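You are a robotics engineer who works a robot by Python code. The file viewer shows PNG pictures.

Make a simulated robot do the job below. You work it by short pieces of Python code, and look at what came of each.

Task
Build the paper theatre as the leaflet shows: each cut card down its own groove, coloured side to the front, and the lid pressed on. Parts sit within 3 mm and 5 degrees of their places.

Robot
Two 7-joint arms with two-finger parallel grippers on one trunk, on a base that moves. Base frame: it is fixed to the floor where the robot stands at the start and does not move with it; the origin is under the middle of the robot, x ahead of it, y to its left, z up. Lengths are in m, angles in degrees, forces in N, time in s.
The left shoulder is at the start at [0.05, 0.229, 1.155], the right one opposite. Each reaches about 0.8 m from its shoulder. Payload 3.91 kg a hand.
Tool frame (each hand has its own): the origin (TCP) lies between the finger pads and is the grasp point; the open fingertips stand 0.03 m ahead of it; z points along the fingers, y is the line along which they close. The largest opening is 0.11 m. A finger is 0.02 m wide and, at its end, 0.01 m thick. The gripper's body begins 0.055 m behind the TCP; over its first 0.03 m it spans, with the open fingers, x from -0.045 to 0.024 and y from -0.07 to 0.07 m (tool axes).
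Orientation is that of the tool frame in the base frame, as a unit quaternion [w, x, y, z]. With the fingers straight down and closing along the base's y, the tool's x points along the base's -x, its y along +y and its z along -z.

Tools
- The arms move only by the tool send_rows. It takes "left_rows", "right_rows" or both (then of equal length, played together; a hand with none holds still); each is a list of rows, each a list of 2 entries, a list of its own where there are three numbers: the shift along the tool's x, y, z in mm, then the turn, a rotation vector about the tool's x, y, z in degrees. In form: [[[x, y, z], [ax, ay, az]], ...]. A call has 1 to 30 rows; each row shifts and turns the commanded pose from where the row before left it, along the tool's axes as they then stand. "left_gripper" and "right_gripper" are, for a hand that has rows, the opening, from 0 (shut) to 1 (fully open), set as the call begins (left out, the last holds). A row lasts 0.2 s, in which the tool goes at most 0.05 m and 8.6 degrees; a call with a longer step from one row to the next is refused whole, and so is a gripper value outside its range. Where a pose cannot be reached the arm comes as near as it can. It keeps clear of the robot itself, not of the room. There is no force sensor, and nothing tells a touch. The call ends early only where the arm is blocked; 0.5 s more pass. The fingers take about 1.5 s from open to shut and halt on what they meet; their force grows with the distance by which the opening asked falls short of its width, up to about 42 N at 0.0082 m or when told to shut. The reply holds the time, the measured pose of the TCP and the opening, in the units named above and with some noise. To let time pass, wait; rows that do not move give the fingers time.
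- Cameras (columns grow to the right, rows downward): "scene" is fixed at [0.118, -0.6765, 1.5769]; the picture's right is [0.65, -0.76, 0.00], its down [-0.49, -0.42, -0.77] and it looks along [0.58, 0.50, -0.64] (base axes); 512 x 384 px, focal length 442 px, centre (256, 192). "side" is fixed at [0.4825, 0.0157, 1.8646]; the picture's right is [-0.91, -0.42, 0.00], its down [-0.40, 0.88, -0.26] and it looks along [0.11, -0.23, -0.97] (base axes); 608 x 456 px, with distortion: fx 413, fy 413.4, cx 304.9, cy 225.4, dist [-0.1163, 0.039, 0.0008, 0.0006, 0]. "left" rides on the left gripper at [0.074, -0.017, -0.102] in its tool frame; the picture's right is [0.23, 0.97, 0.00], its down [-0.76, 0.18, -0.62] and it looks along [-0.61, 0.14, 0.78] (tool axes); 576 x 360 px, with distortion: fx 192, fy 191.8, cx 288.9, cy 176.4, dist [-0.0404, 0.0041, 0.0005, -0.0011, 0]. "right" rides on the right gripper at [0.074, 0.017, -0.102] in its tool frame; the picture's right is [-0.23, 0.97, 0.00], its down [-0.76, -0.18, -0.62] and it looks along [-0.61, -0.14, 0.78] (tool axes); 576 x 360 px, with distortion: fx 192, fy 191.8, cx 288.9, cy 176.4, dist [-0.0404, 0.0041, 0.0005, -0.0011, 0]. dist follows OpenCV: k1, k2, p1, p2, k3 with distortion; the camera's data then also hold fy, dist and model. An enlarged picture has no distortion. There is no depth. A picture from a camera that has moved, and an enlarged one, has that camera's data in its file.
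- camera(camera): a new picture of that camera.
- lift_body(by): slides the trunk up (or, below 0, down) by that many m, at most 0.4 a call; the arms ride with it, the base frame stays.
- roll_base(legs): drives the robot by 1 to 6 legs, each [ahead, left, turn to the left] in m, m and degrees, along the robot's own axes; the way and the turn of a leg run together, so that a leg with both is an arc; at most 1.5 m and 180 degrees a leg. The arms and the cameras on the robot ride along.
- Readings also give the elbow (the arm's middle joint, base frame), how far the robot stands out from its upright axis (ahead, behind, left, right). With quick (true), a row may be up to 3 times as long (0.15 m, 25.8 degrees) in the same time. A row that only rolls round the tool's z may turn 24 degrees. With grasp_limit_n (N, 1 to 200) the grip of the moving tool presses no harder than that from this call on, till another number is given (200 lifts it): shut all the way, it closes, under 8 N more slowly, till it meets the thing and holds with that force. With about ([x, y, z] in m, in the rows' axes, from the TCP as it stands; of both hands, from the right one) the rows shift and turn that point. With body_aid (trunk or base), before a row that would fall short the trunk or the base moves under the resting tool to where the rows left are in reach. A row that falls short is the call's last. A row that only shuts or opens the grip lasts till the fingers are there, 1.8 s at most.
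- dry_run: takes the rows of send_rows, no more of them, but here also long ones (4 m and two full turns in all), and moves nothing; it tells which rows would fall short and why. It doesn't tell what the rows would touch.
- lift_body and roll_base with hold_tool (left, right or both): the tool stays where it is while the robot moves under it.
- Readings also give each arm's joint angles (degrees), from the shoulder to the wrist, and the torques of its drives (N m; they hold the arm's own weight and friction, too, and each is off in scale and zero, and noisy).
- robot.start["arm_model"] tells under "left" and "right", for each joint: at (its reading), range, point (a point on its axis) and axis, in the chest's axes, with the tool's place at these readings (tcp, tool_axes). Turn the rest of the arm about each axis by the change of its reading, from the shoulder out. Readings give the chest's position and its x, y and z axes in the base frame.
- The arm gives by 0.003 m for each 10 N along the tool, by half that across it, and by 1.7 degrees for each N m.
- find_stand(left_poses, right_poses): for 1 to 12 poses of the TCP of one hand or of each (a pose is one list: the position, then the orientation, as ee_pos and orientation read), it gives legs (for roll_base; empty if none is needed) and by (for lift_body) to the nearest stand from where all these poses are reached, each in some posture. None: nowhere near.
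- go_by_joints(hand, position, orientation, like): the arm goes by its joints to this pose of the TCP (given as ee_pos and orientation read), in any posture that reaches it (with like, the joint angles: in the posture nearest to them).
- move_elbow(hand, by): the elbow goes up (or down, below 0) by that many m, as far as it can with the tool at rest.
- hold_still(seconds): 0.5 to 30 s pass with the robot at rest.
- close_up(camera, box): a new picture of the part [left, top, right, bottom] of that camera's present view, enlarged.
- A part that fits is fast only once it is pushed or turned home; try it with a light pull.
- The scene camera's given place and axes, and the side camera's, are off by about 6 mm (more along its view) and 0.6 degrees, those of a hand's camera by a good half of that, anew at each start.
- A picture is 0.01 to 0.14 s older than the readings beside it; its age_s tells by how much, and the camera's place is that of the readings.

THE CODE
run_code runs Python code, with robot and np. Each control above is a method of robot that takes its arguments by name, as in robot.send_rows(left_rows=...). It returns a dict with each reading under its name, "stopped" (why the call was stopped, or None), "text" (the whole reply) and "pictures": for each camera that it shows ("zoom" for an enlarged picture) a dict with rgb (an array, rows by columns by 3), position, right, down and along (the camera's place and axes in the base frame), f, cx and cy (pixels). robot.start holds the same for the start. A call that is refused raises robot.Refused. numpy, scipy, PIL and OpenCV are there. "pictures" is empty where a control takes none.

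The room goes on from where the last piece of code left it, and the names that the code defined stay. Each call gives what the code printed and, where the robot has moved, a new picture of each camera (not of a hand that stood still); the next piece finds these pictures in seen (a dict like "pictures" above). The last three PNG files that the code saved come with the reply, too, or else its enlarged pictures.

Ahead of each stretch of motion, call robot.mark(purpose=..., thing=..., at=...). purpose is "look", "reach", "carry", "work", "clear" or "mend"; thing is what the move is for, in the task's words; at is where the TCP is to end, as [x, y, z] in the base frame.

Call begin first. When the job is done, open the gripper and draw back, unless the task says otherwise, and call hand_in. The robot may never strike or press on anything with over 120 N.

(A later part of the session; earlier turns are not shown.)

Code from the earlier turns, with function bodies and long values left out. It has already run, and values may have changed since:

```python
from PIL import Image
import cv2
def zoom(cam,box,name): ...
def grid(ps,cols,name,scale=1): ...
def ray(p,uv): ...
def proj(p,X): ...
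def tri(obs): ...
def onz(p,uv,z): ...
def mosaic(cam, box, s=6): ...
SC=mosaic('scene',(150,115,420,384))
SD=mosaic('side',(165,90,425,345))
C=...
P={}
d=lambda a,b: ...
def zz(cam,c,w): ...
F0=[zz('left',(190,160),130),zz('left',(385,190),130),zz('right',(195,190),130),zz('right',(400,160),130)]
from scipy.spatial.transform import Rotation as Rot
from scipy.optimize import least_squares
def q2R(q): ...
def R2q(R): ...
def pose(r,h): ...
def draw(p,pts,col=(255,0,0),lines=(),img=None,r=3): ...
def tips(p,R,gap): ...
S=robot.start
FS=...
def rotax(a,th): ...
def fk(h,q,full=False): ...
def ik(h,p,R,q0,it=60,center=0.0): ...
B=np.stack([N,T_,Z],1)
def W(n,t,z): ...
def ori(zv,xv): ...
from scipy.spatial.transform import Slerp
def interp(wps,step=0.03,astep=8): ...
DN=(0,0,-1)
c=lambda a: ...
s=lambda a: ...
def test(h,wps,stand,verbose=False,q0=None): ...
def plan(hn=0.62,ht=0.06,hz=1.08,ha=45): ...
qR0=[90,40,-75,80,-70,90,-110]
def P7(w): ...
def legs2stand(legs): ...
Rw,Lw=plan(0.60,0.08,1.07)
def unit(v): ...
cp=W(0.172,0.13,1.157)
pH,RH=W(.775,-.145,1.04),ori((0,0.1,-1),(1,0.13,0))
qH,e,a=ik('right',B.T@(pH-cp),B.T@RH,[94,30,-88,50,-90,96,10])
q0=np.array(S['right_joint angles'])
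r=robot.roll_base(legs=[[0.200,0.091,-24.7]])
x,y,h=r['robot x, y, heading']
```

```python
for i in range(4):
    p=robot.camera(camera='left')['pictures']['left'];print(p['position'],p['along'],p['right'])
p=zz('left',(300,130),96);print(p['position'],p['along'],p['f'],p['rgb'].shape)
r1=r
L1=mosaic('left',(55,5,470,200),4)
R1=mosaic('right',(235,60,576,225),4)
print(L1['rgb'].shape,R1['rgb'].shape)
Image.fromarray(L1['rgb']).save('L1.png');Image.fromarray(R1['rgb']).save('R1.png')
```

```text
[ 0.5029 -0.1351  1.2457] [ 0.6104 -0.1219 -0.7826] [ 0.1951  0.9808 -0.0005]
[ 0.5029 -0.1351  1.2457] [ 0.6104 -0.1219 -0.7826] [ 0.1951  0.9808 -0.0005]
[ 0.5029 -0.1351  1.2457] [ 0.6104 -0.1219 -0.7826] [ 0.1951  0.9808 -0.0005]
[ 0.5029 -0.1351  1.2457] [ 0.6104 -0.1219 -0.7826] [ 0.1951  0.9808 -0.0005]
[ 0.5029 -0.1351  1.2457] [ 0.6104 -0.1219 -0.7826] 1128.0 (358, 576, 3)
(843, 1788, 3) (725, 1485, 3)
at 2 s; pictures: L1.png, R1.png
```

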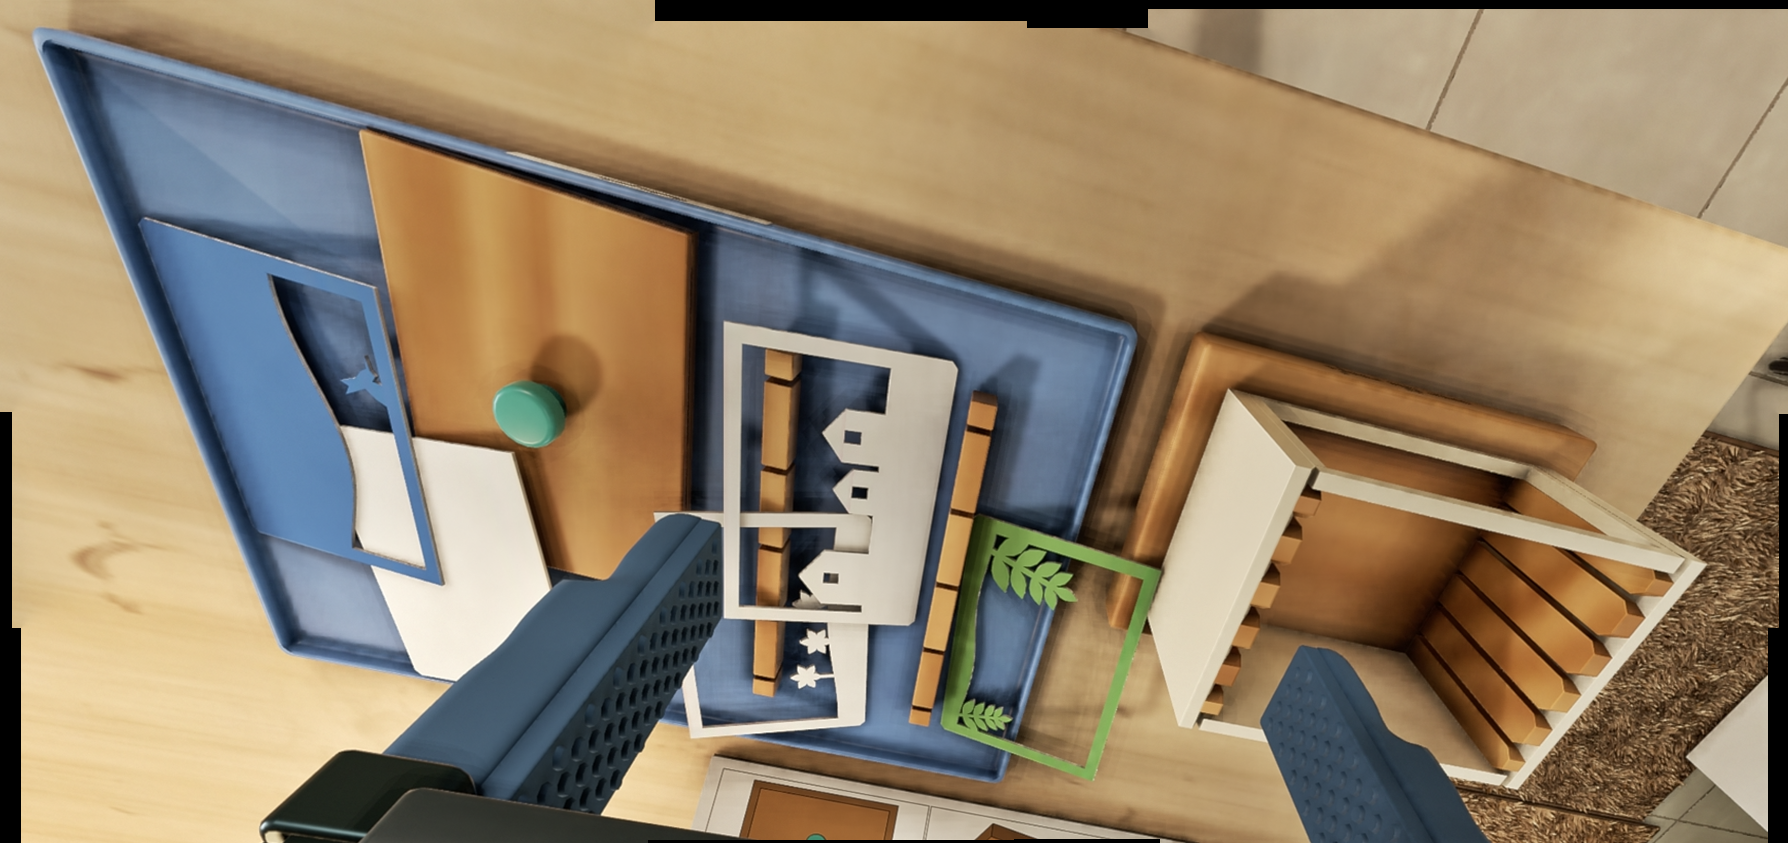

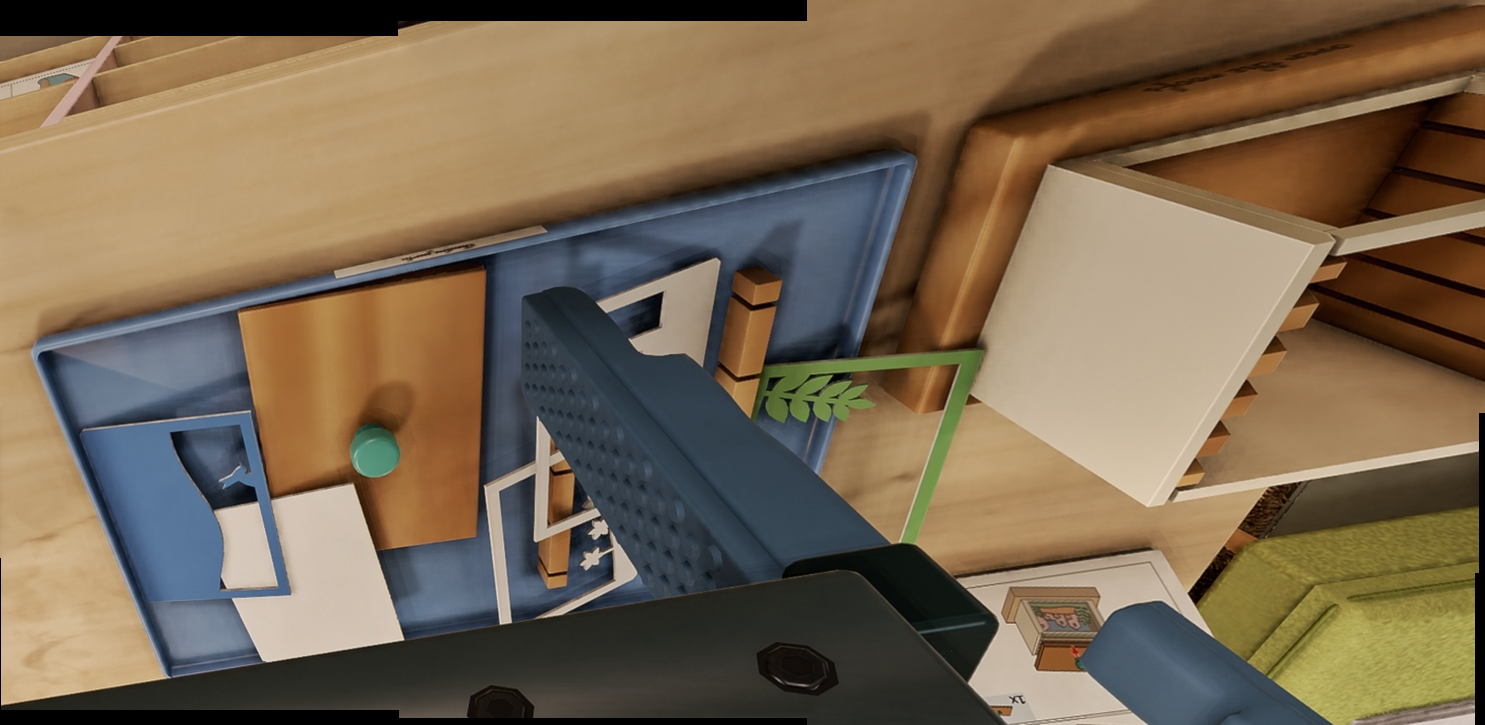

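```python
def camR(p):
    M=np.stack([p['right'],p['down'],p['along']],1).astype(float);U,_,V=np.linalg.svd(M);return U@V
def mount(h):
    sg=1 if h=='left' else -1;az=np.radians(13.12);sz=0.7821;cz=np.sqrt(1-sz*sz)
    al=np.array([-cz*np.cos(az),sg*cz*np.sin(az),sz]);ri=np.array([sg*np.sin(az),np.cos(az),0])
    return np.array([0.074,-sg*0.01725,-0.102]),np.stack([ri,np.cross(al,ri),al],1)
def tcp_from(p,h):
    m,Rm=mount(h);R=camR(p)@Rm.T;return np.array(p['position'])-R@m,R
MH={'left':[],'right':[]}
def logm(r,h,p):
    a,R=tcp_from(p,h);b,R2=pose(r,h);MH[h].append(np.r_[R.T@(b-a)*1000,np.degrees(Rot.from_matrix(R.T@R2).as_rotvec())])
for h in MH: logm(S,h,S['pictures'][h])
logm(r1,'left',L1);logm(r1,'right',R1);print(MH)
CAL={k:np.zeros(6) for k in ['scene','side','left','right']}
def cal(p,cam,x=None):
    x=CAL[cam] if x is None else x
    R=camR(p);q=dict(p);q['position']=np.array(p['position'])+R@x[:3];R=R@Rot.from_rotvec(x[3:]).as_matrix()
    q['right'],q['down'],q['along']=R.T;return q
OBS=[]  # (picture,cam,name,uv,sigma px)
for k,(a,b) in C.items():
    if k in ('g_tl','g_tr','h_t1','h_t2','f_t1','f_t2','s_1','s_2','b_t1','b_t2','l_1','l_3','knob'):
        OBS+= [[SC,'scene',k,a,1.2],[SD,'side',k,b,1.2]]
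OBS.append([SC,'scene','l_2',(921,842),1.2])
for k,uv in dict(h_t1=(724,322),h_t2=(724,617),b_t1=(376,288),b_t2=(441,584),s_1=(514,453),l_1=(690,235),l_3=(360,130),f_t1=(655,514),f_t2=(691,738),g_tl=(1163,570),g_tr=(1093,779),knob=(528,414),bb_fr=(1228,389),box_fl=(1705,566)).items(): OBS.append([L1,'left',k,uv,1.2])
for k,uv in dict(b_t1=(250,412),b_t2=(290,595),s_1=(353,484),l_1=(484,268),l_3=(239,311),l_2=(476,536),f_t1=(485,487),g_tl=(984,350),knob=(375,452),bb_fr=(1050,166),h_t2=(534,541)).items(): OBS.append([R1,'right',k,uv,1.2])
OBS+=[[SC,'scene','bb_fr',(246,532),1.5],[SC,'scene','box_fl',(97,116),2],[SD,'side','box_fl',(287,1441),2]]
def crop(p,uv,r=20,k=4,marks=()):
    M=np.array([[k,0,-(uv[0]-r)*k],[0,k,-(uv[1]-r)*k]],float)
    im=cv2.warpAffine(p['rgb'],M,(2*r*k,2*r*k),flags=cv2.INTER_CUBIC)
    c0=r*k
    for a,b in [((c0-14,c0),(c0-4,c0)),((c0+4,c0),(c0+14,c0)),((c0,c0-14),(c0,c0-4)),((c0,c0+4),(c0,c0+14))]: cv2.line(im,a,b,(255,0,0),1)
    for m in marks: cv2.circle(im,(int(round((m[0]-uv[0]+r)*k)),int(round((m[1]-uv[1]+r)*k))),3,(255,0,255),1)
    return im
def showobs(obs,name,cols=9):
    ims=[]
    for i,o in enumerate(obs):
        im=crop(o[0],o[3]);cv2.putText(im,f'{i} {o[2]} {o[1][:2]}',(2,14),0,0.45,(0,0,0),3);cv2.putText(im,f'{i} {o[2]} {o[1][:2]}',(2,14),0,0.45,(255,255,0),1);ims.append(im)
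    grid(ims,cols,name)
showobs(OBS,'a.png')
```

```text
{'left': [array([ 1.1446,  1.1598,  0.2949,  0.0859, -0.0258,  0.0289]), array([-0.589 ,  0.5526, -1.9612,  0.0725, -0.0619, -0.1348])], 'right': [array([ 0.5919, -0.5737,  0.0101,  0.0606,  0.05  ,  0.0093]), array([-1.6357, -0.552 ,  0.5178,  0.0344,  0.0216, -0.1465])]}
at 2 s; pictures: a.png
```

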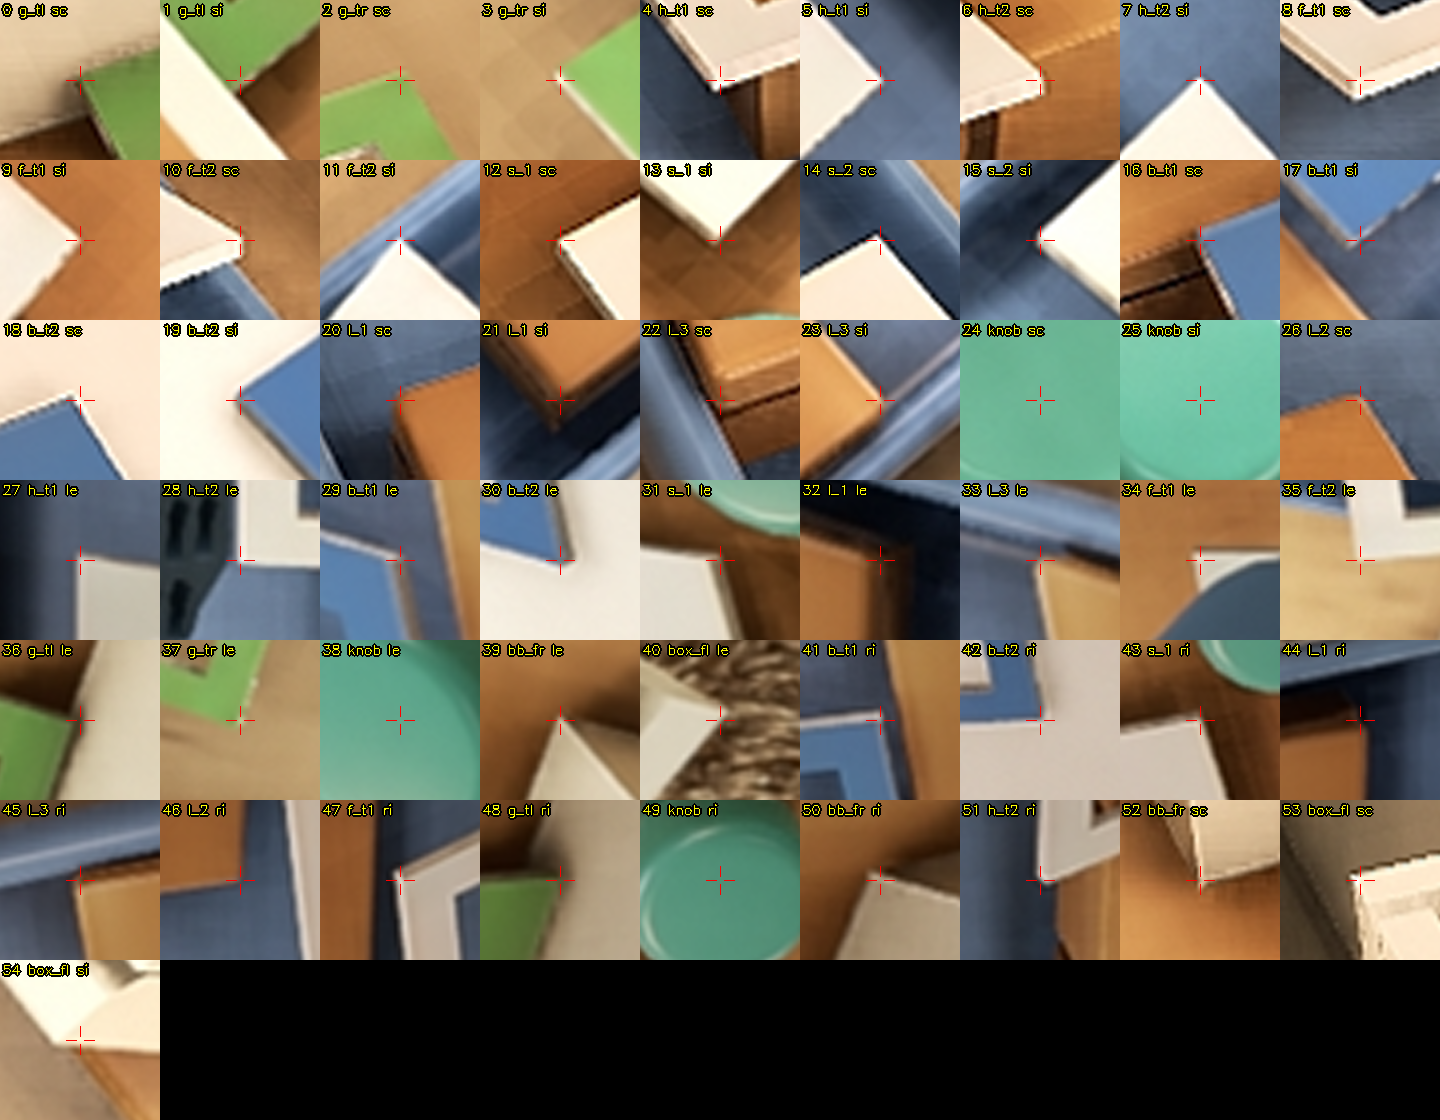

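```python
cor={0:(0,-1),1:(0,3),2:(0,-1),3:(1,0),4:(0,-3),6:(0,-3),8:(-1,-1),10:(1,-1),13:(0,-1),14:(0,-1),15:(1,-1),16:(0,-1),17:(0,-1),18:(-1,-1),19:(1,-1),20:(0,-1),21:(0,-2),22:(-1,-6),26:(0,-1),29:(-1,0),30:(-1,0),31:(-2,0),32:(-3,0),33:(0,1),37:(0,1),41:(-1,0),44:(0,1),45:(0,1),48:(0,-1),50:(-2,-2),52:(0,1),53:(-1,-1),54:(-5,0)}
for i,dv in cor.items(): OBS[i][3]=tuple(np.add(OBS[i][3],dv))
OBS=[o for o in OBS if o[2]!='knob']
# finger corner observations: (picture,cam,tcp pose,gap,sx,sy,uv,sigma)
tL,tR=tcp_from(F0[0],'left'),tcp_from(F0[2],'right')
FOBS=[(F0[0],'left',tL,.11,-1,-1,(412,114),2),(F0[0],'left',tL,.11,1,-1,(411,16),2),(F0[1],'left',tL,.11,-1,1,(133,95),2),(F0[1],'left',tL,.11,1,1,(175,15),2),
(F0[2],'right',tR,.11,-1,-1,(443,101),2),(F0[2],'right',tR,.11,1,-1,(400,23),2),(F0[3],'right',tR,.11,-1,1,(123,118),2),(F0[3],'right',tR,.11,1,1,(123,21),2),
(FS[1],'scene',tR,.11,-1,1,(290,155),2.5),(FS[1],'scene',tR,.11,1,1,(223,198),2.5)]
FP=np.array([0.0095,0.0005,0.0295])
def BA(verbose=True):
    global FP
    cams=list(CAL);cnt={}
    for o in OBS: cnt.setdefault(o[2],[]).append(o)
    names=[k for k in cnt if len(cnt[k])>1]
    X0=np.array([tri([(cal(o[0],o[1]),o[3]) for o in cnt[k]])[0] for k in names])
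    idx={k:i for i,k in enumerate(names)};ob=[o for o in OBS if o[2] in idx]
    groups={}
    for o in ob: groups.setdefault(id(o[0]),[]).append(o)
    sig={'scene':[.004,.004,.007]+[.007]*3,'side':[.004,.004,.007]+[.007]*3,'left':[.002,.002,.003]+[.004]*3,'right':[.002,.002,.003]+[.004]*3}
    def res(x):
        cs={k:x[6*i:6*i+6] for i,k in enumerate(cams)};fp=x[24:27];X=x[27:].reshape(-1,3);out=[]
        for g in groups.values():
            uv=proj(cal(g[0][0],g[0][1],cs[g[0][1]]),X[[idx[o[2]] for o in g]])
            out.append(((uv-np.array([o[3] for o in g]))/np.array([o[4] for o in g])[:,None]).ravel())
        for p,cam,(tp,tRr),gap,sx,sy,uv,sg in FOBS:
            out.append((proj(cal(p,cam,cs[cam]),tp+tRr@np.array([sx*fp[0],sy*(gap/2+fp[1]),fp[2]]))[0]-uv)/sg)
        for k in cams: out.append(cs[k]/sig[k])
        out.append((fp-[0.0095,0.0005,0.0295])/0.001)
        return np.concatenate(out)
    x0=np.r_[np.concatenate([CAL[k] for k in cams]),FP,X0.ravel()]
    sol=least_squares(res,x0,loss='soft_l1',f_scale=1.5,x_scale=0.001)
    for i,k in enumerate(cams): CAL[k]=sol.x[6*i:6*i+6]
    FP=sol.x[24:27];X=sol.x[27:].reshape(-1,3)
    cov=np.linalg.inv(sol.jac.T@sol.jac);sdv=np.sqrt(np.diag(cov))
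    if verbose:
        print('rms',np.sqrt(np.mean(sol.fun**2)),'FP',FP)
        for k in cams: print(k,(CAL[k][:3]*1000).round(1),np.degrees(CAL[k][3:]).round(2))
        i=0
        for g in groups.values():
            for o in g:
                e=sol.fun[i:i+2]*o[4];i+=2
                if np.abs(e).max()>2.2: print('  big',o[1],o[2],e.round(1))
        print('finger res',(sol.fun[i:i+2*len(FOBS)]).round(1))
    for k in names:
        P[k]=X[idx[k]]
        if verbose: print(k,B.T@P[k],(sdv[27+3*idx[k]:30+3*idx[k]]*1000).round(1))
BA()
for a,b in [('g_tl','g_tr'),('h_t1','h_t2'),('f_t1','f_t2'),('s_1','s_2'),('b_t1','b_t2'),('l_1','l_2'),('l_1','l_3')]: print(a,b,np.linalg.norm(P[a]-P[b]))
```

```text
rms 0.5213417471591681 FP [0.0096 0.0015 0.0297]
scene [ 1.8 -1.8 -4.7] [-0.35 -0.06  0.09]
side [0.1 0.4 0.1] [-0.08  0.06  0.31]
left [ 0.5  0.2 -1.7] [ 0.11 -0.45  0.  ]
right [-1.2 -1.  -0.5] [ 0.09 -0.06  0.37]
finger res [ 0.2  0.1  0.4  0.3 -0.4 -0.4 -0.2 -0.  -0.3 -0.  -0.5 -0.8 -0.   0.2  0.3  0.4 -0.2 -0.5  0.  -0.2]
g_tl [0.6589 0.1952 0.898 ] [1.6 1.  2.5]
g_tr [0.7984 0.2034 0.8965] [2.2 1.  2.8]
h_t1 [ 0.5972 -0.0145  0.8969] [1.  0.7 2.1]
h_t2 [ 0.7359 -0.014   0.8974] [1.5 0.9 2.4]
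f_t1 [ 0.683  -0.0435  0.9045] [1.3 0.8 2.2]
f_t2 [ 0.8216 -0.0329  0.897 ] [1.8 1.1 2.5]
s_1 [ 0.6768 -0.1126  0.8878] [1.2 1.  2.3]
s_2 [ 0.8148 -0.0952  0.8912] [1.8 1.2 2.6]
b_t1 [ 0.6209 -0.1606  0.8819] [1.1 1.  2.4]
b_t2 [ 0.7595 -0.1627  0.8833] [1.5 1.3 2.5]
l_1 [ 0.5733 -0.0348  0.8765] [1.  0.7 2.2]
l_3 [ 0.5672 -0.1546  0.877 ] [0.9 0.9 2.3]
l_2 [ 0.742  -0.0433  0.8771] [2.  1.1 2.9]
bb_fr [0.5747 0.1964 0.8907] [1.4 1.  2.5]
box_fl [0.5738 0.3564 0.9895] [1.7 1.6 2.4]
g_tl g_tr 0.1397967171282591
h_t1 h_t2 0.1387155535281374
f_t1 f_t2 0.13922715404214575
s_1 s_2 0.13914050588767726
b_t1 b_t2 0.1386070401494912
l_1 l_2 0.1688883499177153
l_1 l_3 0.11990372422624276
at 2 s; pictures: none, as the robot has not moved
```

```python
for k in C:
    if k not in [o[2] for o in OBS]:
        P[k],e=tri([(cal(SC,'scene'),C[k][0]),(cal(SD,'side'),C[k][1])]);print(k,B.T@P[k],(e*1000).round(1))
def cardframe(tl,tr,b):
    # u along top edge, v up the card, w normal (upward side)
    u=unit(tr-tl);v=tr-b;v=unit(v-u*(v@u));return u,v,np.cross(u,v)
u,v,w=cardframe(P['s_1'],P['s_2'],P['s_3']);print(B.T@u,B.T@v,B.T@w)
G=P['s_2']-u*0.033-v*0.05
RH=np.stack([u,-v,-w],1);pH=G+w*0.115
print(B.T@pH,np.linalg.det(RH))
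def chest(r): return np.array(r['chest position']),np.array(r['chest axes']).T
cp,Rc=chest(r1);print(Rc)
qH,e,a=ik('right',Rc.T@(pH-cp),Rc.T@RH,[94,30,-88,50,-90,96,10]);print(qH,e,a)
q0=np.array(r1['right_joint angles'])
for k in np.linspace(0,1,6):
    p,R,pts,_=fk('right',q0+(qH-q0)*k,True);print((B.T@(cp+Rc@p)).round(3))
```

```text
g_br [0.8022 0.1096 0.8686] [0.3 0.3]
h_b1 [0.5982 0.0801 0.8656] [0.7 0.7]
h_b2 [0.7353 0.0796 0.866 ] [0.7 0.7]
f_b2 [0.812  0.0603 0.866 ] [0.1 0.1]
s_3 [ 0.8258 -0.1922  0.8761] [0.1 0.1]
b_b1 [ 0.6203 -0.2572  0.8666] [0.5 0.5]
b_b2 [ 0.7579 -0.2588  0.8678] [0.2 0.2]
knob [ 0.6544 -0.0986  0.8973] [0.2 0.2]
box_bl [0.6845 0.3578 0.9885] [0.3 0.3]
box_br [0.6847 0.1982 0.9917] [0.2 0.2]
box_fr [0.5733 0.198  0.9931] [0.8 0.8]
pl_fr [0.5606 0.1836 0.8876] [1.4 1.4]
pl_fl [0.5595 0.3688 0.8875] [0.2 0.2]
pl_br [0.699  0.1844 0.8885] [0.2 0.2]
tr_1 [0.5669 0.1522 0.8745] [0.2 0.2]
tr_2 [0.8319 0.1503 0.8734] [1.5 1.5]
tr_3 [ 0.8291 -0.2627  0.8758] [0.7 0.7]
tr_4 [ 0.5641 -0.2614  0.874 ] [0.5 0.5]
bar1a [0.612  0.0955 0.8851] [0.2 0.2]
bar1b [0.7858 0.0946 0.8858] [0.1 0.1]
bar2b [0.7854 0.0047 0.8858] [0.2 0.2]
bar2a [0.6114 0.0058 0.8851] [0.2 0.2]
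leaf [ 0.8621 -0.0294  0.8621] [1.1 1.1]
[0.9918 0.1254 0.0245] [-0.1276  0.98    0.1525] [-0.0049 -0.1543  0.988 ]
[ 0.7879 -0.166   0.9964] 0.9999999999999998
[[ 0.9113  0.4118  0.0005]
 [-0.4118  0.9113  0.    ]
 [-0.0004 -0.0002  1.    ]]
[ 90.6488  33.5619 -84.1882  48.5846 -85.1899  92.3063   8.4901] 5.011002011885236e-07 0.0001493615160736635
[ 0.486 -0.145  1.136]
[ 0.537 -0.255  1.14 ]
[ 0.583 -0.315  1.075]
[ 0.651 -0.287  0.995]
[ 0.723 -0.215  0.96 ]
[ 0.788 -0.166  0.996]
at 2 s; pictures: none, as the robot has not moved
```

```python
pH=G+w*0.165
qH,e,a=ik('right',Rc.T@(pH-cp),Rc.T@RH,qH);print(qH,e,a)
fl=lambda x:[float(a) for a in x]
robot.mark(purpose='reach',thing='yellow sky card',at=fl(G+w*0.024))
r=robot.go_by_joints(hand='right',position=fl(pH),orientation=R2q(RH),like=fl(qH))
print(r['text']);last=r
R2=mosaic('right',(130,60,450,260),5)
a,R=tcp_from(R2,'right');print((a-pH)*1000,np.degrees(Rot.from_matrix(RH.T@R).as_rotvec()));logm(r,'right',R2)
im=draw(cal(R2,'right'),[P[k] for k in P])
Image.fromarray(im).save('a.png')
```

```text
[ 95.5424  32.6621 -83.5955  45.3988 -84.6273  97.5537   7.0928] 1.5174758238311159e-06 0.0004137829290988363
time_s: 6.0
left_ee_pos: [0.578, -0.1498, 1.146]
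left_orientation: [0.0, 0.21, 0.978, -0.001]
left_finger_gap: 0.1101
left_joint angles: [112.7, 9.0, -85.0, 83.7, -68.4, 100.5, -102.4]
left_joint torques: [15.62, 2.51, 3.89, -0.04, 0.0, 0.13, -0.02]
left_elbow: [0.6214, 0.1425, 1.272]
right_ee_pos: [0.6434, -0.4877, 1.0455]
right_orientation: [-0.073, 0.985, -0.154, 0.023]
right_finger_gap: 0.1105
right_joint angles: [95.7, 32.4, -83.4, 45.0, -84.9, 97.9, 7.3]
right_joint torques: [21.66, -1.94, 3.98, -0.09, 0.1, -0.14, -0.07]
right_elbow: [0.3454, -0.4319, 1.1835]
trunk travel left (down, up): [-0.375, 0.128]
robot x, y, heading: [0.2101, 0.0433, -24.3]
stands out: [0.715, 0.295, 0.316, 0.438]
chest position: [0.2093, 0.0429, 1.1524]
chest axes: [[0.9111, -0.4122, 0.0001], [0.4122, 0.9111, 0.0001], [-0.0001, 0.0, 1.0]]
[-0.9311  0.7336  1.8929] [-0.1947 -0.0089  0.3082]
at 6 s; pictures: scene, right, side, a.png
```

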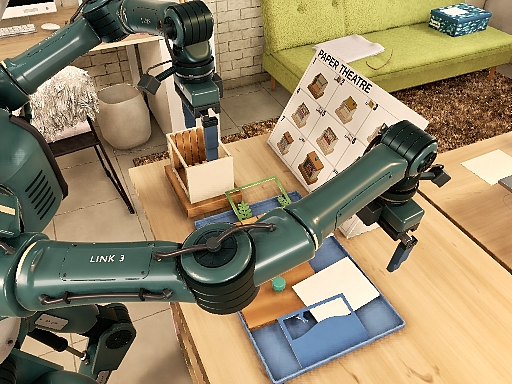

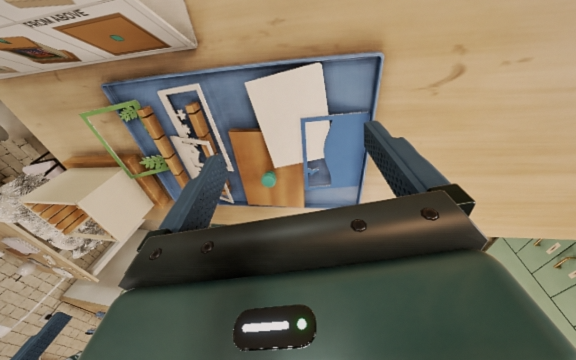

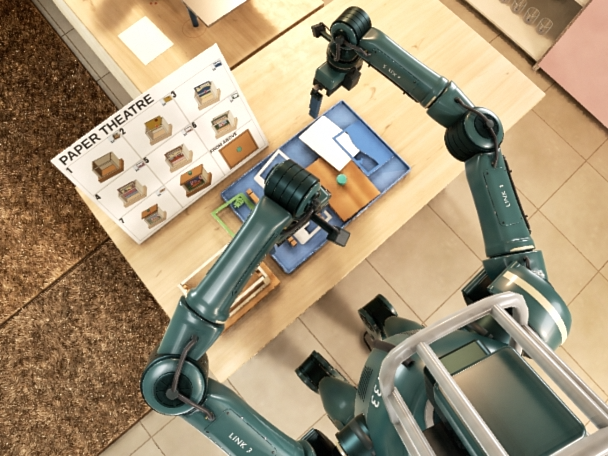

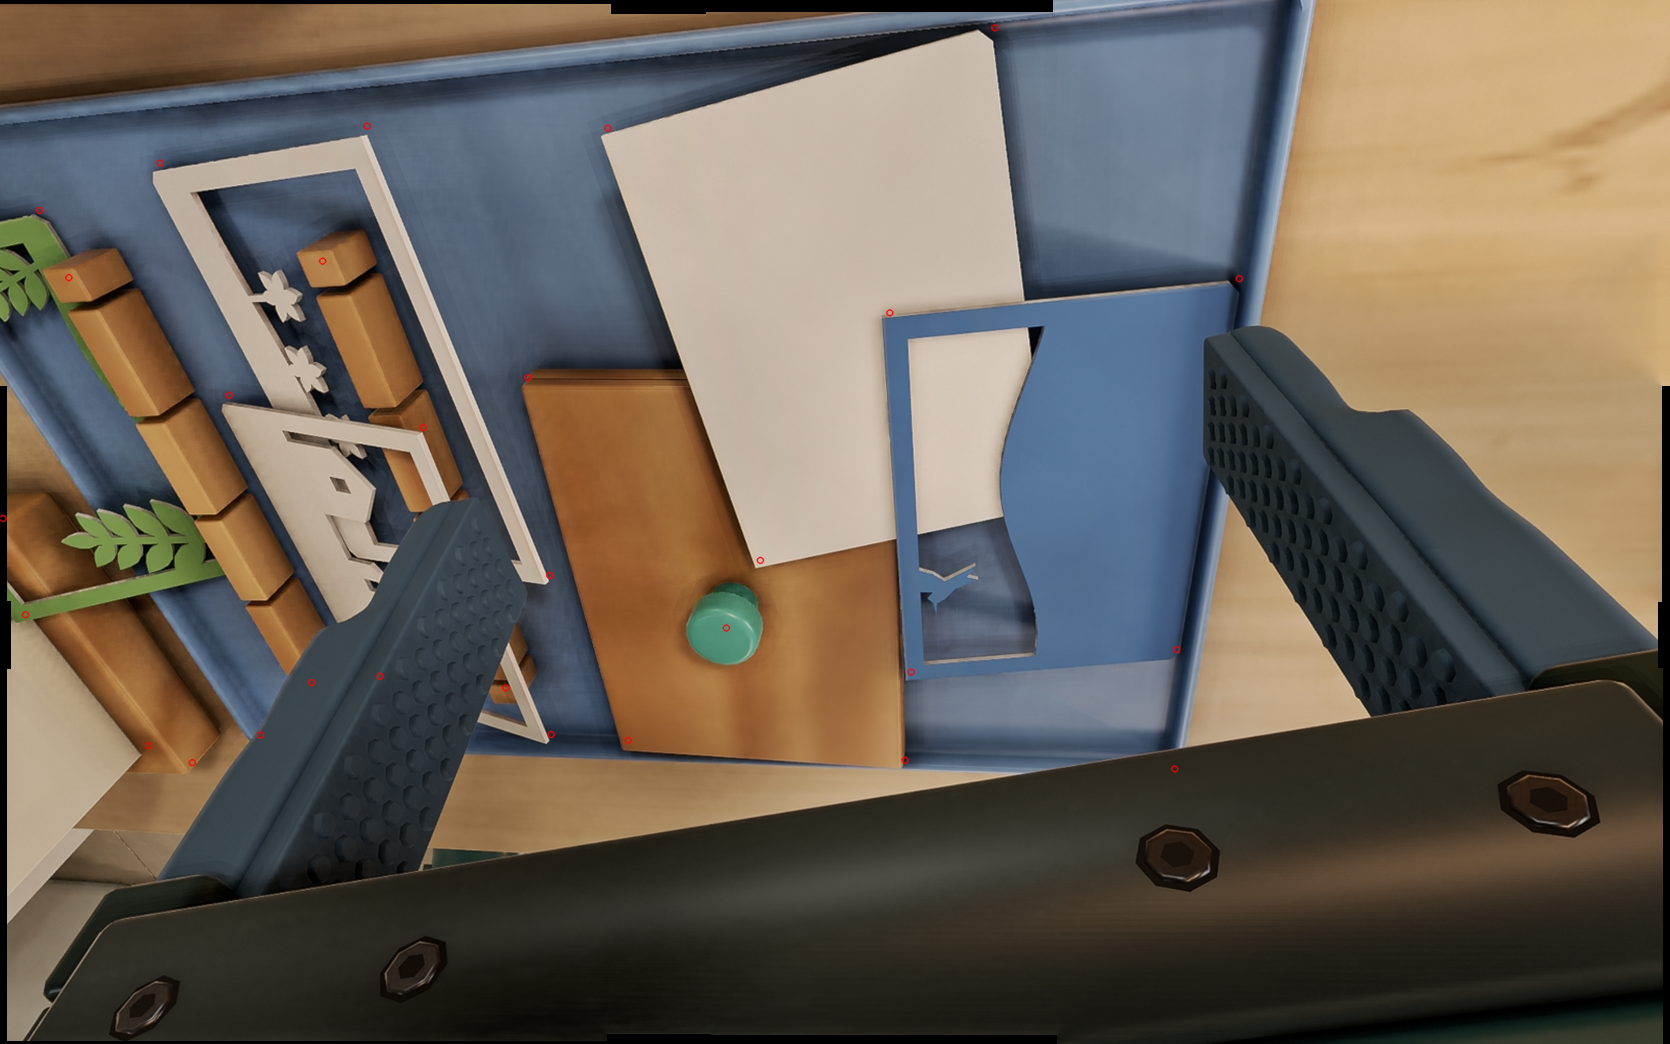

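```python
new=[[R2,'right',k,uv,1.2] for k,uv in dict(s_2=(601,136),s_1=(755,568),b_t2=(884,318),b_t1=(907,680),l_2=(524,386),l_1=(624,749),l_3=(901,768),f_t2=(362,139),f_t1=(544,583),h_t2=(420,436),h_t1=(547,743),g_tl=(20,622),s_3a=(979,30),s_3b=(993,41),b_b2a=(1229,283)).items()]
new+=[[SC,'scene','s_3a',(1376,1070),1.5],[SC,'scene','s_3b',(1375,1081),1.5],[SD,'side','s_3a',(970,170),1.5],[SD,'side','s_3b',(980,170),1.5],[L1,'left','s_3a',(421,675),1.5],[L1,'left','s_3b',(414,669),1.5]]
showobs(new,'a.png',7)
```

```text
at 6 s; pictures: a.png
```

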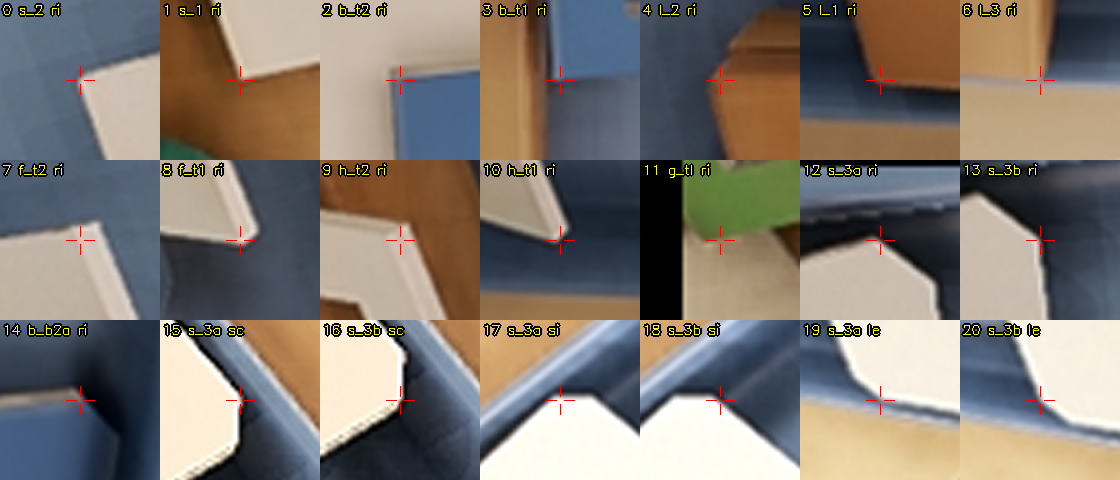

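```python
for i,dv in {1:(1,0),2:(-1,0),3:(-1,0),5:(-1,0),6:(-1,-1),7:(0,-1),8:(0,1),9:(0,-1),10:(-1,0),11:(-4,0),12:(-1,0),13:(-1,0),17:(-1,-1),18:(-1,-1)}.items(): new[i][3]=tuple(np.add(new[i][3],dv))
new[11][4]=3
OBS+=new
BA()
def retri():
    for k in C:
        if k not in [o[2] for o in OBS]:
            P[k],e=tri([(cal(SC,'scene'),C[k][0]),(cal(SD,'side'),C[k][1])]);print(k,B.T@P[k],(e*1000).round(1))
retri()
u,v,w=cardframe(P['s_1'],P['s_2'],P['s_3b']);print(B.T@u,B.T@v,B.T@w)
print('height',(P['s_2']-P['s_3b'])@v,'chamfer',(P['s_3a']-P['s_3b'])@np.stack([u,v],1))
def onplane(p,uv,X,n):
    o,d=ray(p,uv);return o+d*((X-o)@n)/(d@n)
cR=cal(R2,'right')
for uv in [(993,41),(1024,300),(1030,355),(601,136),(979,30),(756,568),(1003,517)]:
    X=onplane(cR,uv,P['s_2'],w);print(uv,((X-P['s_2'])@np.stack([u,v],1)*1000).round(1))
```

```text
rms 0.5855603775084443 FP [0.0095 0.0013 0.0296]
scene [ 2.4 -0.6 -1.9] [-0.27 -0.19  0.17]
side [ 0.3 -1.5  2.8] [-0.25  0.08  0.23]
left [ 0.1  0.9 -1.3] [ 0.4  -0.31  0.04]
right [-1.8 -0.4  0.7] [0.38 0.14 0.46]
  big right g_tl [2.5 1.5]
finger res [ 0.5  0.1  0.8  0.4 -0.6 -0.4 -0.6  0.1 -1.1  0.5 -1.2 -0.5  0.2  0.   0.6  0.1  0.1  0.   0.4  0.2]
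g_tl [0.6573 0.1952 0.8991] [0.7 0.7 1.3]
g_tr [0.7961 0.2034 0.8972] [0.9 0.7 1.5]
h_t1 [ 0.5959 -0.0138  0.898 ] [0.4 0.4 1.2]
h_t2 [ 0.7341 -0.0134  0.8976] [0.4 0.4 1.2]
f_t1 [ 0.6813 -0.0426  0.9053] [0.3 0.4 1.2]
f_t2 [ 0.8192 -0.0319  0.8975] [0.4 0.5 1.2]
s_1 [ 0.6752 -0.1116  0.8884] [0.3 0.3 1.2]
s_2 [ 0.8131 -0.0937  0.8911] [0.4 0.4 1.3]
b_t1 [ 0.6195 -0.1594  0.8828] [0.3 0.3 1.2]
b_t2 [ 0.7581 -0.1613  0.8829] [0.3 0.3 1.2]
l_1 [ 0.572  -0.0342  0.8777] [0.4 0.4 1.2]
l_3 [ 0.5661 -0.1534  0.8778] [0.3 0.3 1.2]
l_2 [ 0.74   -0.0427  0.8777] [0.4 0.5 1.3]
bb_fr [0.5734 0.1962 0.8923] [0.8 0.8 1.6]
box_fl [0.5727 0.3554 0.9908] [1.  1.2 1.6]
s_3a [ 0.8257 -0.1888  0.8762] [0.4 0.4 1.4]
s_3b [ 0.823  -0.1921  0.8759] [0.4 0.4 1.4]
g_br [0.8    0.1101 0.8694] [0.4 0.4]
h_b1 [0.5967 0.0804 0.8667] [0.6 0.6]
h_b2 [0.7333 0.0801 0.8669] [0.7 0.7]
f_b2 [0.8098 0.061  0.8667] [0.2 0.2]
s_3 [ 0.8238 -0.1906  0.8761] [0.2 0.2]
b_b1 [ 0.6191 -0.2556  0.867 ] [0.5 0.5]
b_b2 [ 0.7562 -0.2571  0.8678] [0.2 0.2]
knob [ 0.653  -0.0976  0.8978] [0.2 0.2]
box_bl [0.6827 0.3569 0.9895] [0.3 0.3]
box_br [0.6832 0.198  0.9924] [0.2 0.2]
box_fr [0.5721 0.1977 0.994 ] [0.8 0.8]
pl_fr [0.5592 0.1835 0.8889] [1.4 1.4]
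pl_fl [0.558  0.3679 0.8893] [0.2 0.2]
pl_br [0.6971 0.1844 0.8896] [0.2 0.2]
tr_1 [0.5655 0.1522 0.8758] [0.2 0.2]
tr_2 [0.8295 0.1506 0.8742] [1.4 1.4]
tr_3 [ 0.8272 -0.2609  0.8756] [0.7 0.7]
tr_4 [ 0.5632 -0.2599  0.8745] [0.5 0.5]
bar1a [0.6106 0.0958 0.8861] [0.2 0.2]
bar1b [0.7837 0.095  0.8865] [0.1 0.1]
bar2b [0.7834 0.0055 0.8863] [0.3 0.3]
bar2a [0.61   0.0064 0.886 ] [0.2 0.2]
leaf [ 0.8598 -0.0283  0.8625] [1.2 1.2]
[0.9915 0.1283 0.0194] [-0.1298  0.9799  0.1516] [ 0.0005 -0.1528  0.9883]
height 0.09996371308156433 chamfer [0.0031 0.003 ]
(993, 41) [  -3.  -100.2]
(1024, 300) [ -68.6 -100.1]
(1030, 355) [-85.4 -99.9]
(601, 136) [0.1 0.1]
(979, 30) [  0.1 -97.2]
(756, 568) [-139.4   -0.2]
(1003, 517) [-139.5  -85. ]
at 6 s; pictures: none, as the robot has not moved
```

```python
def now(h):
    return tcp_from(robot.camera(camera=h)['pictures'][h],h)
def mkrows(start,poses):
    p,R=start;rows=[]
    for q,Q in poses:
        rows.append([fl(R.T@(q-p)*1000),fl(np.degrees(Rot.from_matrix(R.T@Q).as_rotvec()))]);p,R=q,Q
    return rows
from scipy.interpolate import PchipInterpolator
def path(wps,v=0.035,w=7.5,n=None,ease=True,smooth=True):
    # flowing path through waypoints; returns poses, one for each row
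    ps=np.array([a for a,_ in wps]);Rs=Rot.from_matrix(np.array([b for _,b in wps]))
    d=[max(np.linalg.norm(ps[i+1]-ps[i])/v,np.degrees((Rs[i].inv()*Rs[i+1]).magnitude())/w,1e-3) for i in range(len(ps)-1)]
    s_=np.r_[0,np.cumsum(d)];tot=s_[-1]
    pb=ps@B
    f=PchipInterpolator(s_,pb) if smooth and len(ps)>2 else (lambda t:np.stack([np.interp(t,s_,pb[:,i]) for i in range(3)],1))
    sl=Slerp(s_,Rs)
    if n is None: n=max(1,int(np.ceil(tot+(1.6 if ease else 0))))
    wt=np.ones(n)
    if ease and n>=3: wt[0]=0.55;wt[-1]=0.3;wt[-2]=0.7 if n>3 else 1
    t=np.clip(np.cumsum(wt)/wt.sum()*tot,0,tot)
    return list(zip(f(t)@B.T,sl(t).as_matrix()))
def check(rows):
    a=max(np.linalg.norm(r_[0]) for r_ in rows);b=max(np.linalg.norm(r_[1]) for r_ in rows);return len(rows),round(a,1),round(b,1)
def report(r,tg={}):
    global last;last=r
    print('t',r['time_s'],'stopped',r['stopped'])
    for h in ('left','right'):
        p=robot.camera(camera=h)['pictures'][h];a,R=tcp_from(p,h);logm(r,h,p)
        s_=f"{h} ntz {(B.T@a).round(4)} gap {r[h+'_finger_gap']} q {r[h+'_joint angles']}"
        if h in tg and tg[h] is not None: s_+=f" err mm {(B.T@(a-tg[h][0])*1000).round(1)} deg {np.degrees(B.T@Rot.from_matrix(R@tg[h][1].T).as_rotvec()).round(2)}"
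        print(s_)
def go(left=None,right=None,dry=False,**kw):
    # left,right: lists of poses (one for each row), from the measured pose
    n=max(len(x) for x in (left,right) if x is not None);args={};tg={}
    for h,x in (('left',left),('right',right)):
        if x is None: continue
        x=list(x)+[x[-1]]*(n-len(x));args[h+'_rows']=mkrows(now(h),x);tg[h]=x[-1];print(h,check(args[h+'_rows']))
    if dry:
        r=robot.dry_run(**args);print(r['text']);return r
    for i in range(0,n,30):
        r=robot.send_rows(**{k:v_[i:i+30] for k,v_ in args.items()},**(kw if i==0 else {}))
        if r['stopped']: print(r['text']);break
    report(r,tg);return r
CW,CH,CT=0.1392,0.100,0.002
su,sv,sw=u,v,w
G=P['s_2']-su*0.032-sv*0.05
RG=np.stack([su,-sv,-sw],1);pG=G+sw*0.024
pp=path([now('right'),(pG+sw*0.03,RG),(pG,RG)],v=0.03)
go(right=pp,dry=True)
r=go(right=pp)
print(r['text'])
R3=mosaic('right',(150,70,430,260),4)
Image.fromarray(R3['rgb']).save('a.png')
```

```text
right (7, np.float64(25.8), np.float64(0.1))
every row is in reach
right (7, np.float64(25.8), np.float64(0.1))
t 7.8 stopped None
left ntz [0.5874 0.1049 1.1439] gap 0.1101 q [112.7, 9.0, -85.0, 83.7, -68.4, 100.5, -102.4]
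right ntz [ 0.788  -0.1483  0.9058] gap 0.1105 q [81.9, 31.4, -84.9, 47.5, -87.3, 83.3, 8.0] err mm [ 0.1  2.2 -0.8] deg [ 0.06 -0.16  0.16]
time_s: 7.8
left_ee_pos: [0.5783, -0.1497, 1.1458]
left_orientation: [0.0, 0.21, 0.978, -0.001]
left_finger_gap: 0.1101
left_joint angles: [112.7, 9.0, -85.0, 83.7, -68.4, 100.5, -102.4]
left_joint torques: [15.65, 2.44, 4.3, -0.49, 0.02, 0.15, -0.07]
left_elbow: [0.6214, 0.1425, 1.272]
right_ee_pos: [0.6545, -0.465, 0.9041]
right_orientation: [-0.073, 0.986, -0.148, 0.024]
right_finger_gap: 0.1105
right_joint angles: [81.9, 31.4, -84.9, 47.5, -87.3, 83.3, 8.0]
right_joint torques: [21.55, 0.33, 4.29, 0.25, 0.08, -0.14, 0.0]
right_elbow: [0.3473, -0.4306, 1.114]
right joints allow a turn about the tool's z of: [160.0, -180.0]
trunk travel left (down, up): [-0.375, 0.128]
robot x, y, heading: [0.2101, 0.0433, -24.3]
stands out: [0.718, 0.295, 0.316, 0.432]
chest position: [0.2095, 0.0429, 1.1524]
chest axes: [[0.9111, -0.4122, -0.0001], [0.4122, 0.9111, 0.0], [0.0001, 0.0, 1.0]]
at 8 s; pictures: scene, right, side, a.png
```

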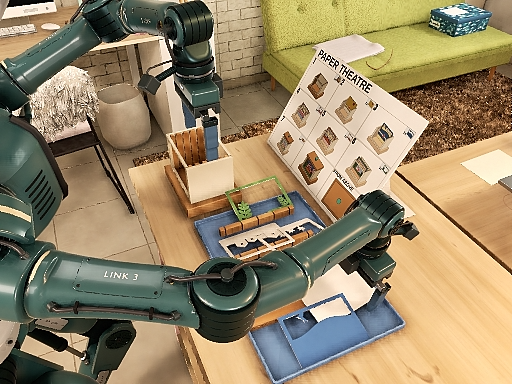

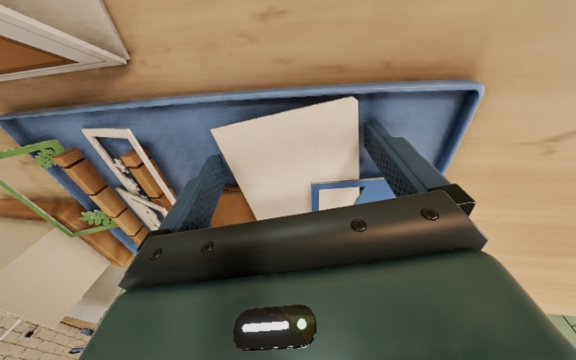

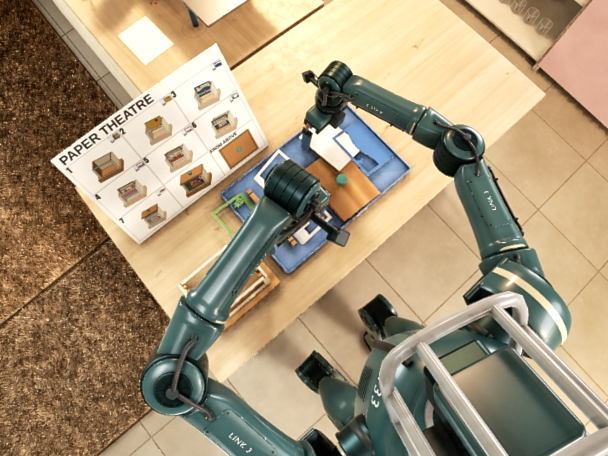

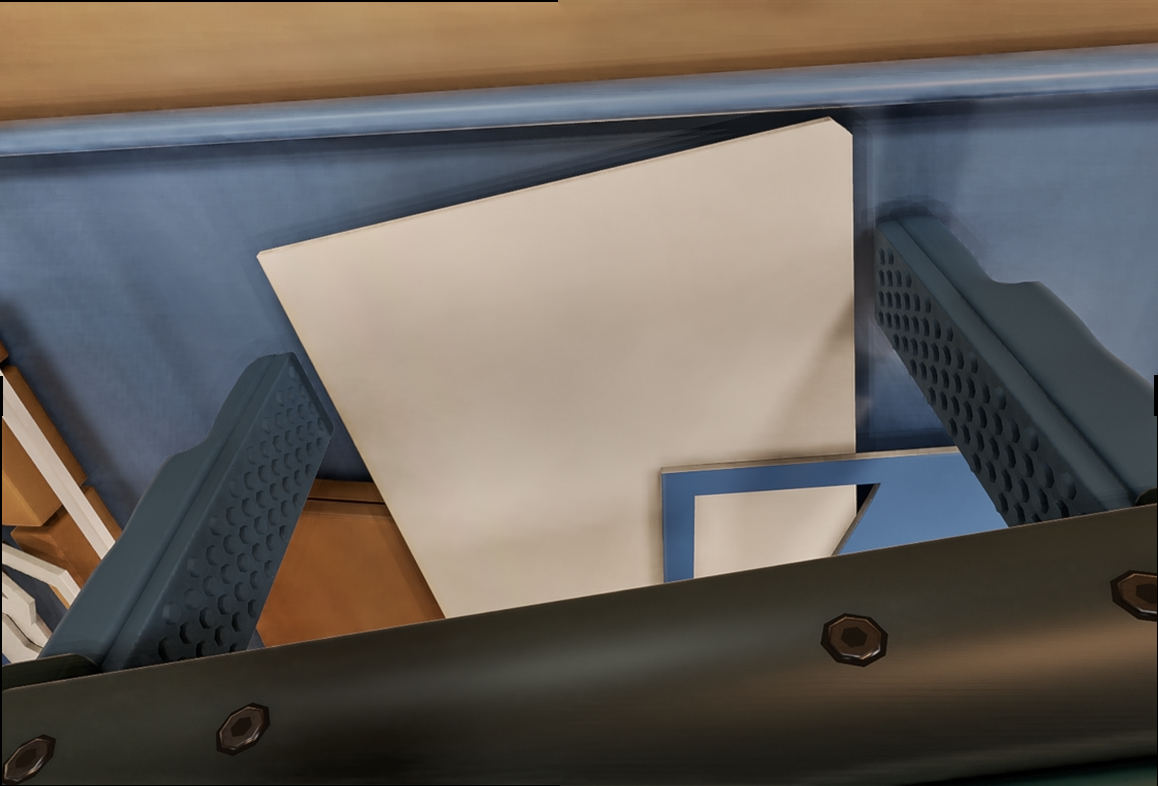

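```python
new=[[R3,'right',k,uv,1.2] for k,uv in dict(s_2=(257,257),s_3a=(829,121),s_3b=(851,136),b_t2=(662,473)).items()]
for o in new: print(o[2],proj(cal(R3,'right'),P[o[2]])[0]-o[3])
showobs(new,'a.png')
OBS+=new;BA(False);print(CAL)
a,R=now('right')
for k in ('s_1','s_2','s_3a','s_3b'): print(k,(R.T@(P[k]-a)*1000).round(1),B.T@P[k])
print(np.array(MH['right']).round(2));print(np.array(MH['left']).round(2))
```

```text
s_2 [ 9.8532 -3.6604]
s_3a [14.1496 -4.3192]
s_3b [12.0464 -3.2364]
b_t2 [ 9.4838 -0.0021]
{'scene': array([ 0.0037, -0.0028, -0.0028, -0.0063, -0.0057, -0.    ]), 'side': array([ 0.0015, -0.0025,  0.0007, -0.0056,  0.0009, -0.0006]), 'left': array([-0.0004,  0.0013, -0.0031,  0.008 , -0.0025, -0.0024]), 'right': array([-0.0008, -0.0005, -0.0011,  0.0035,  0.0001,  0.0027])}
s_1 [-107.5  -48.5   21.3] [ 0.6751 -0.1116  0.8897]
s_2 [ 31.9 -48.8  21.6] [ 0.8131 -0.093   0.8926]
s_3a [32.  48.2 22.3] [ 0.8261 -0.1878  0.8772]
s_3b [28.9 51.3 22.1] [ 0.8235 -0.1913  0.8768]
[[ 0.59 -0.57  0.01  0.06  0.05  0.01]
 [-1.64 -0.55  0.52  0.03  0.02 -0.15]
 [ 1.69  1.28  2.08  0.1  -0.03  0.08]
 [ 0.82  1.05  1.57 -0.07  0.2  -0.01]]
[[ 1.14  1.16  0.29  0.09 -0.03  0.03]
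 [-0.59  0.55 -1.96  0.07 -0.06 -0.13]
 [-0.59  0.72 -1.93  0.07 -0.04 -0.16]]
at 8 s; pictures: a.png
```

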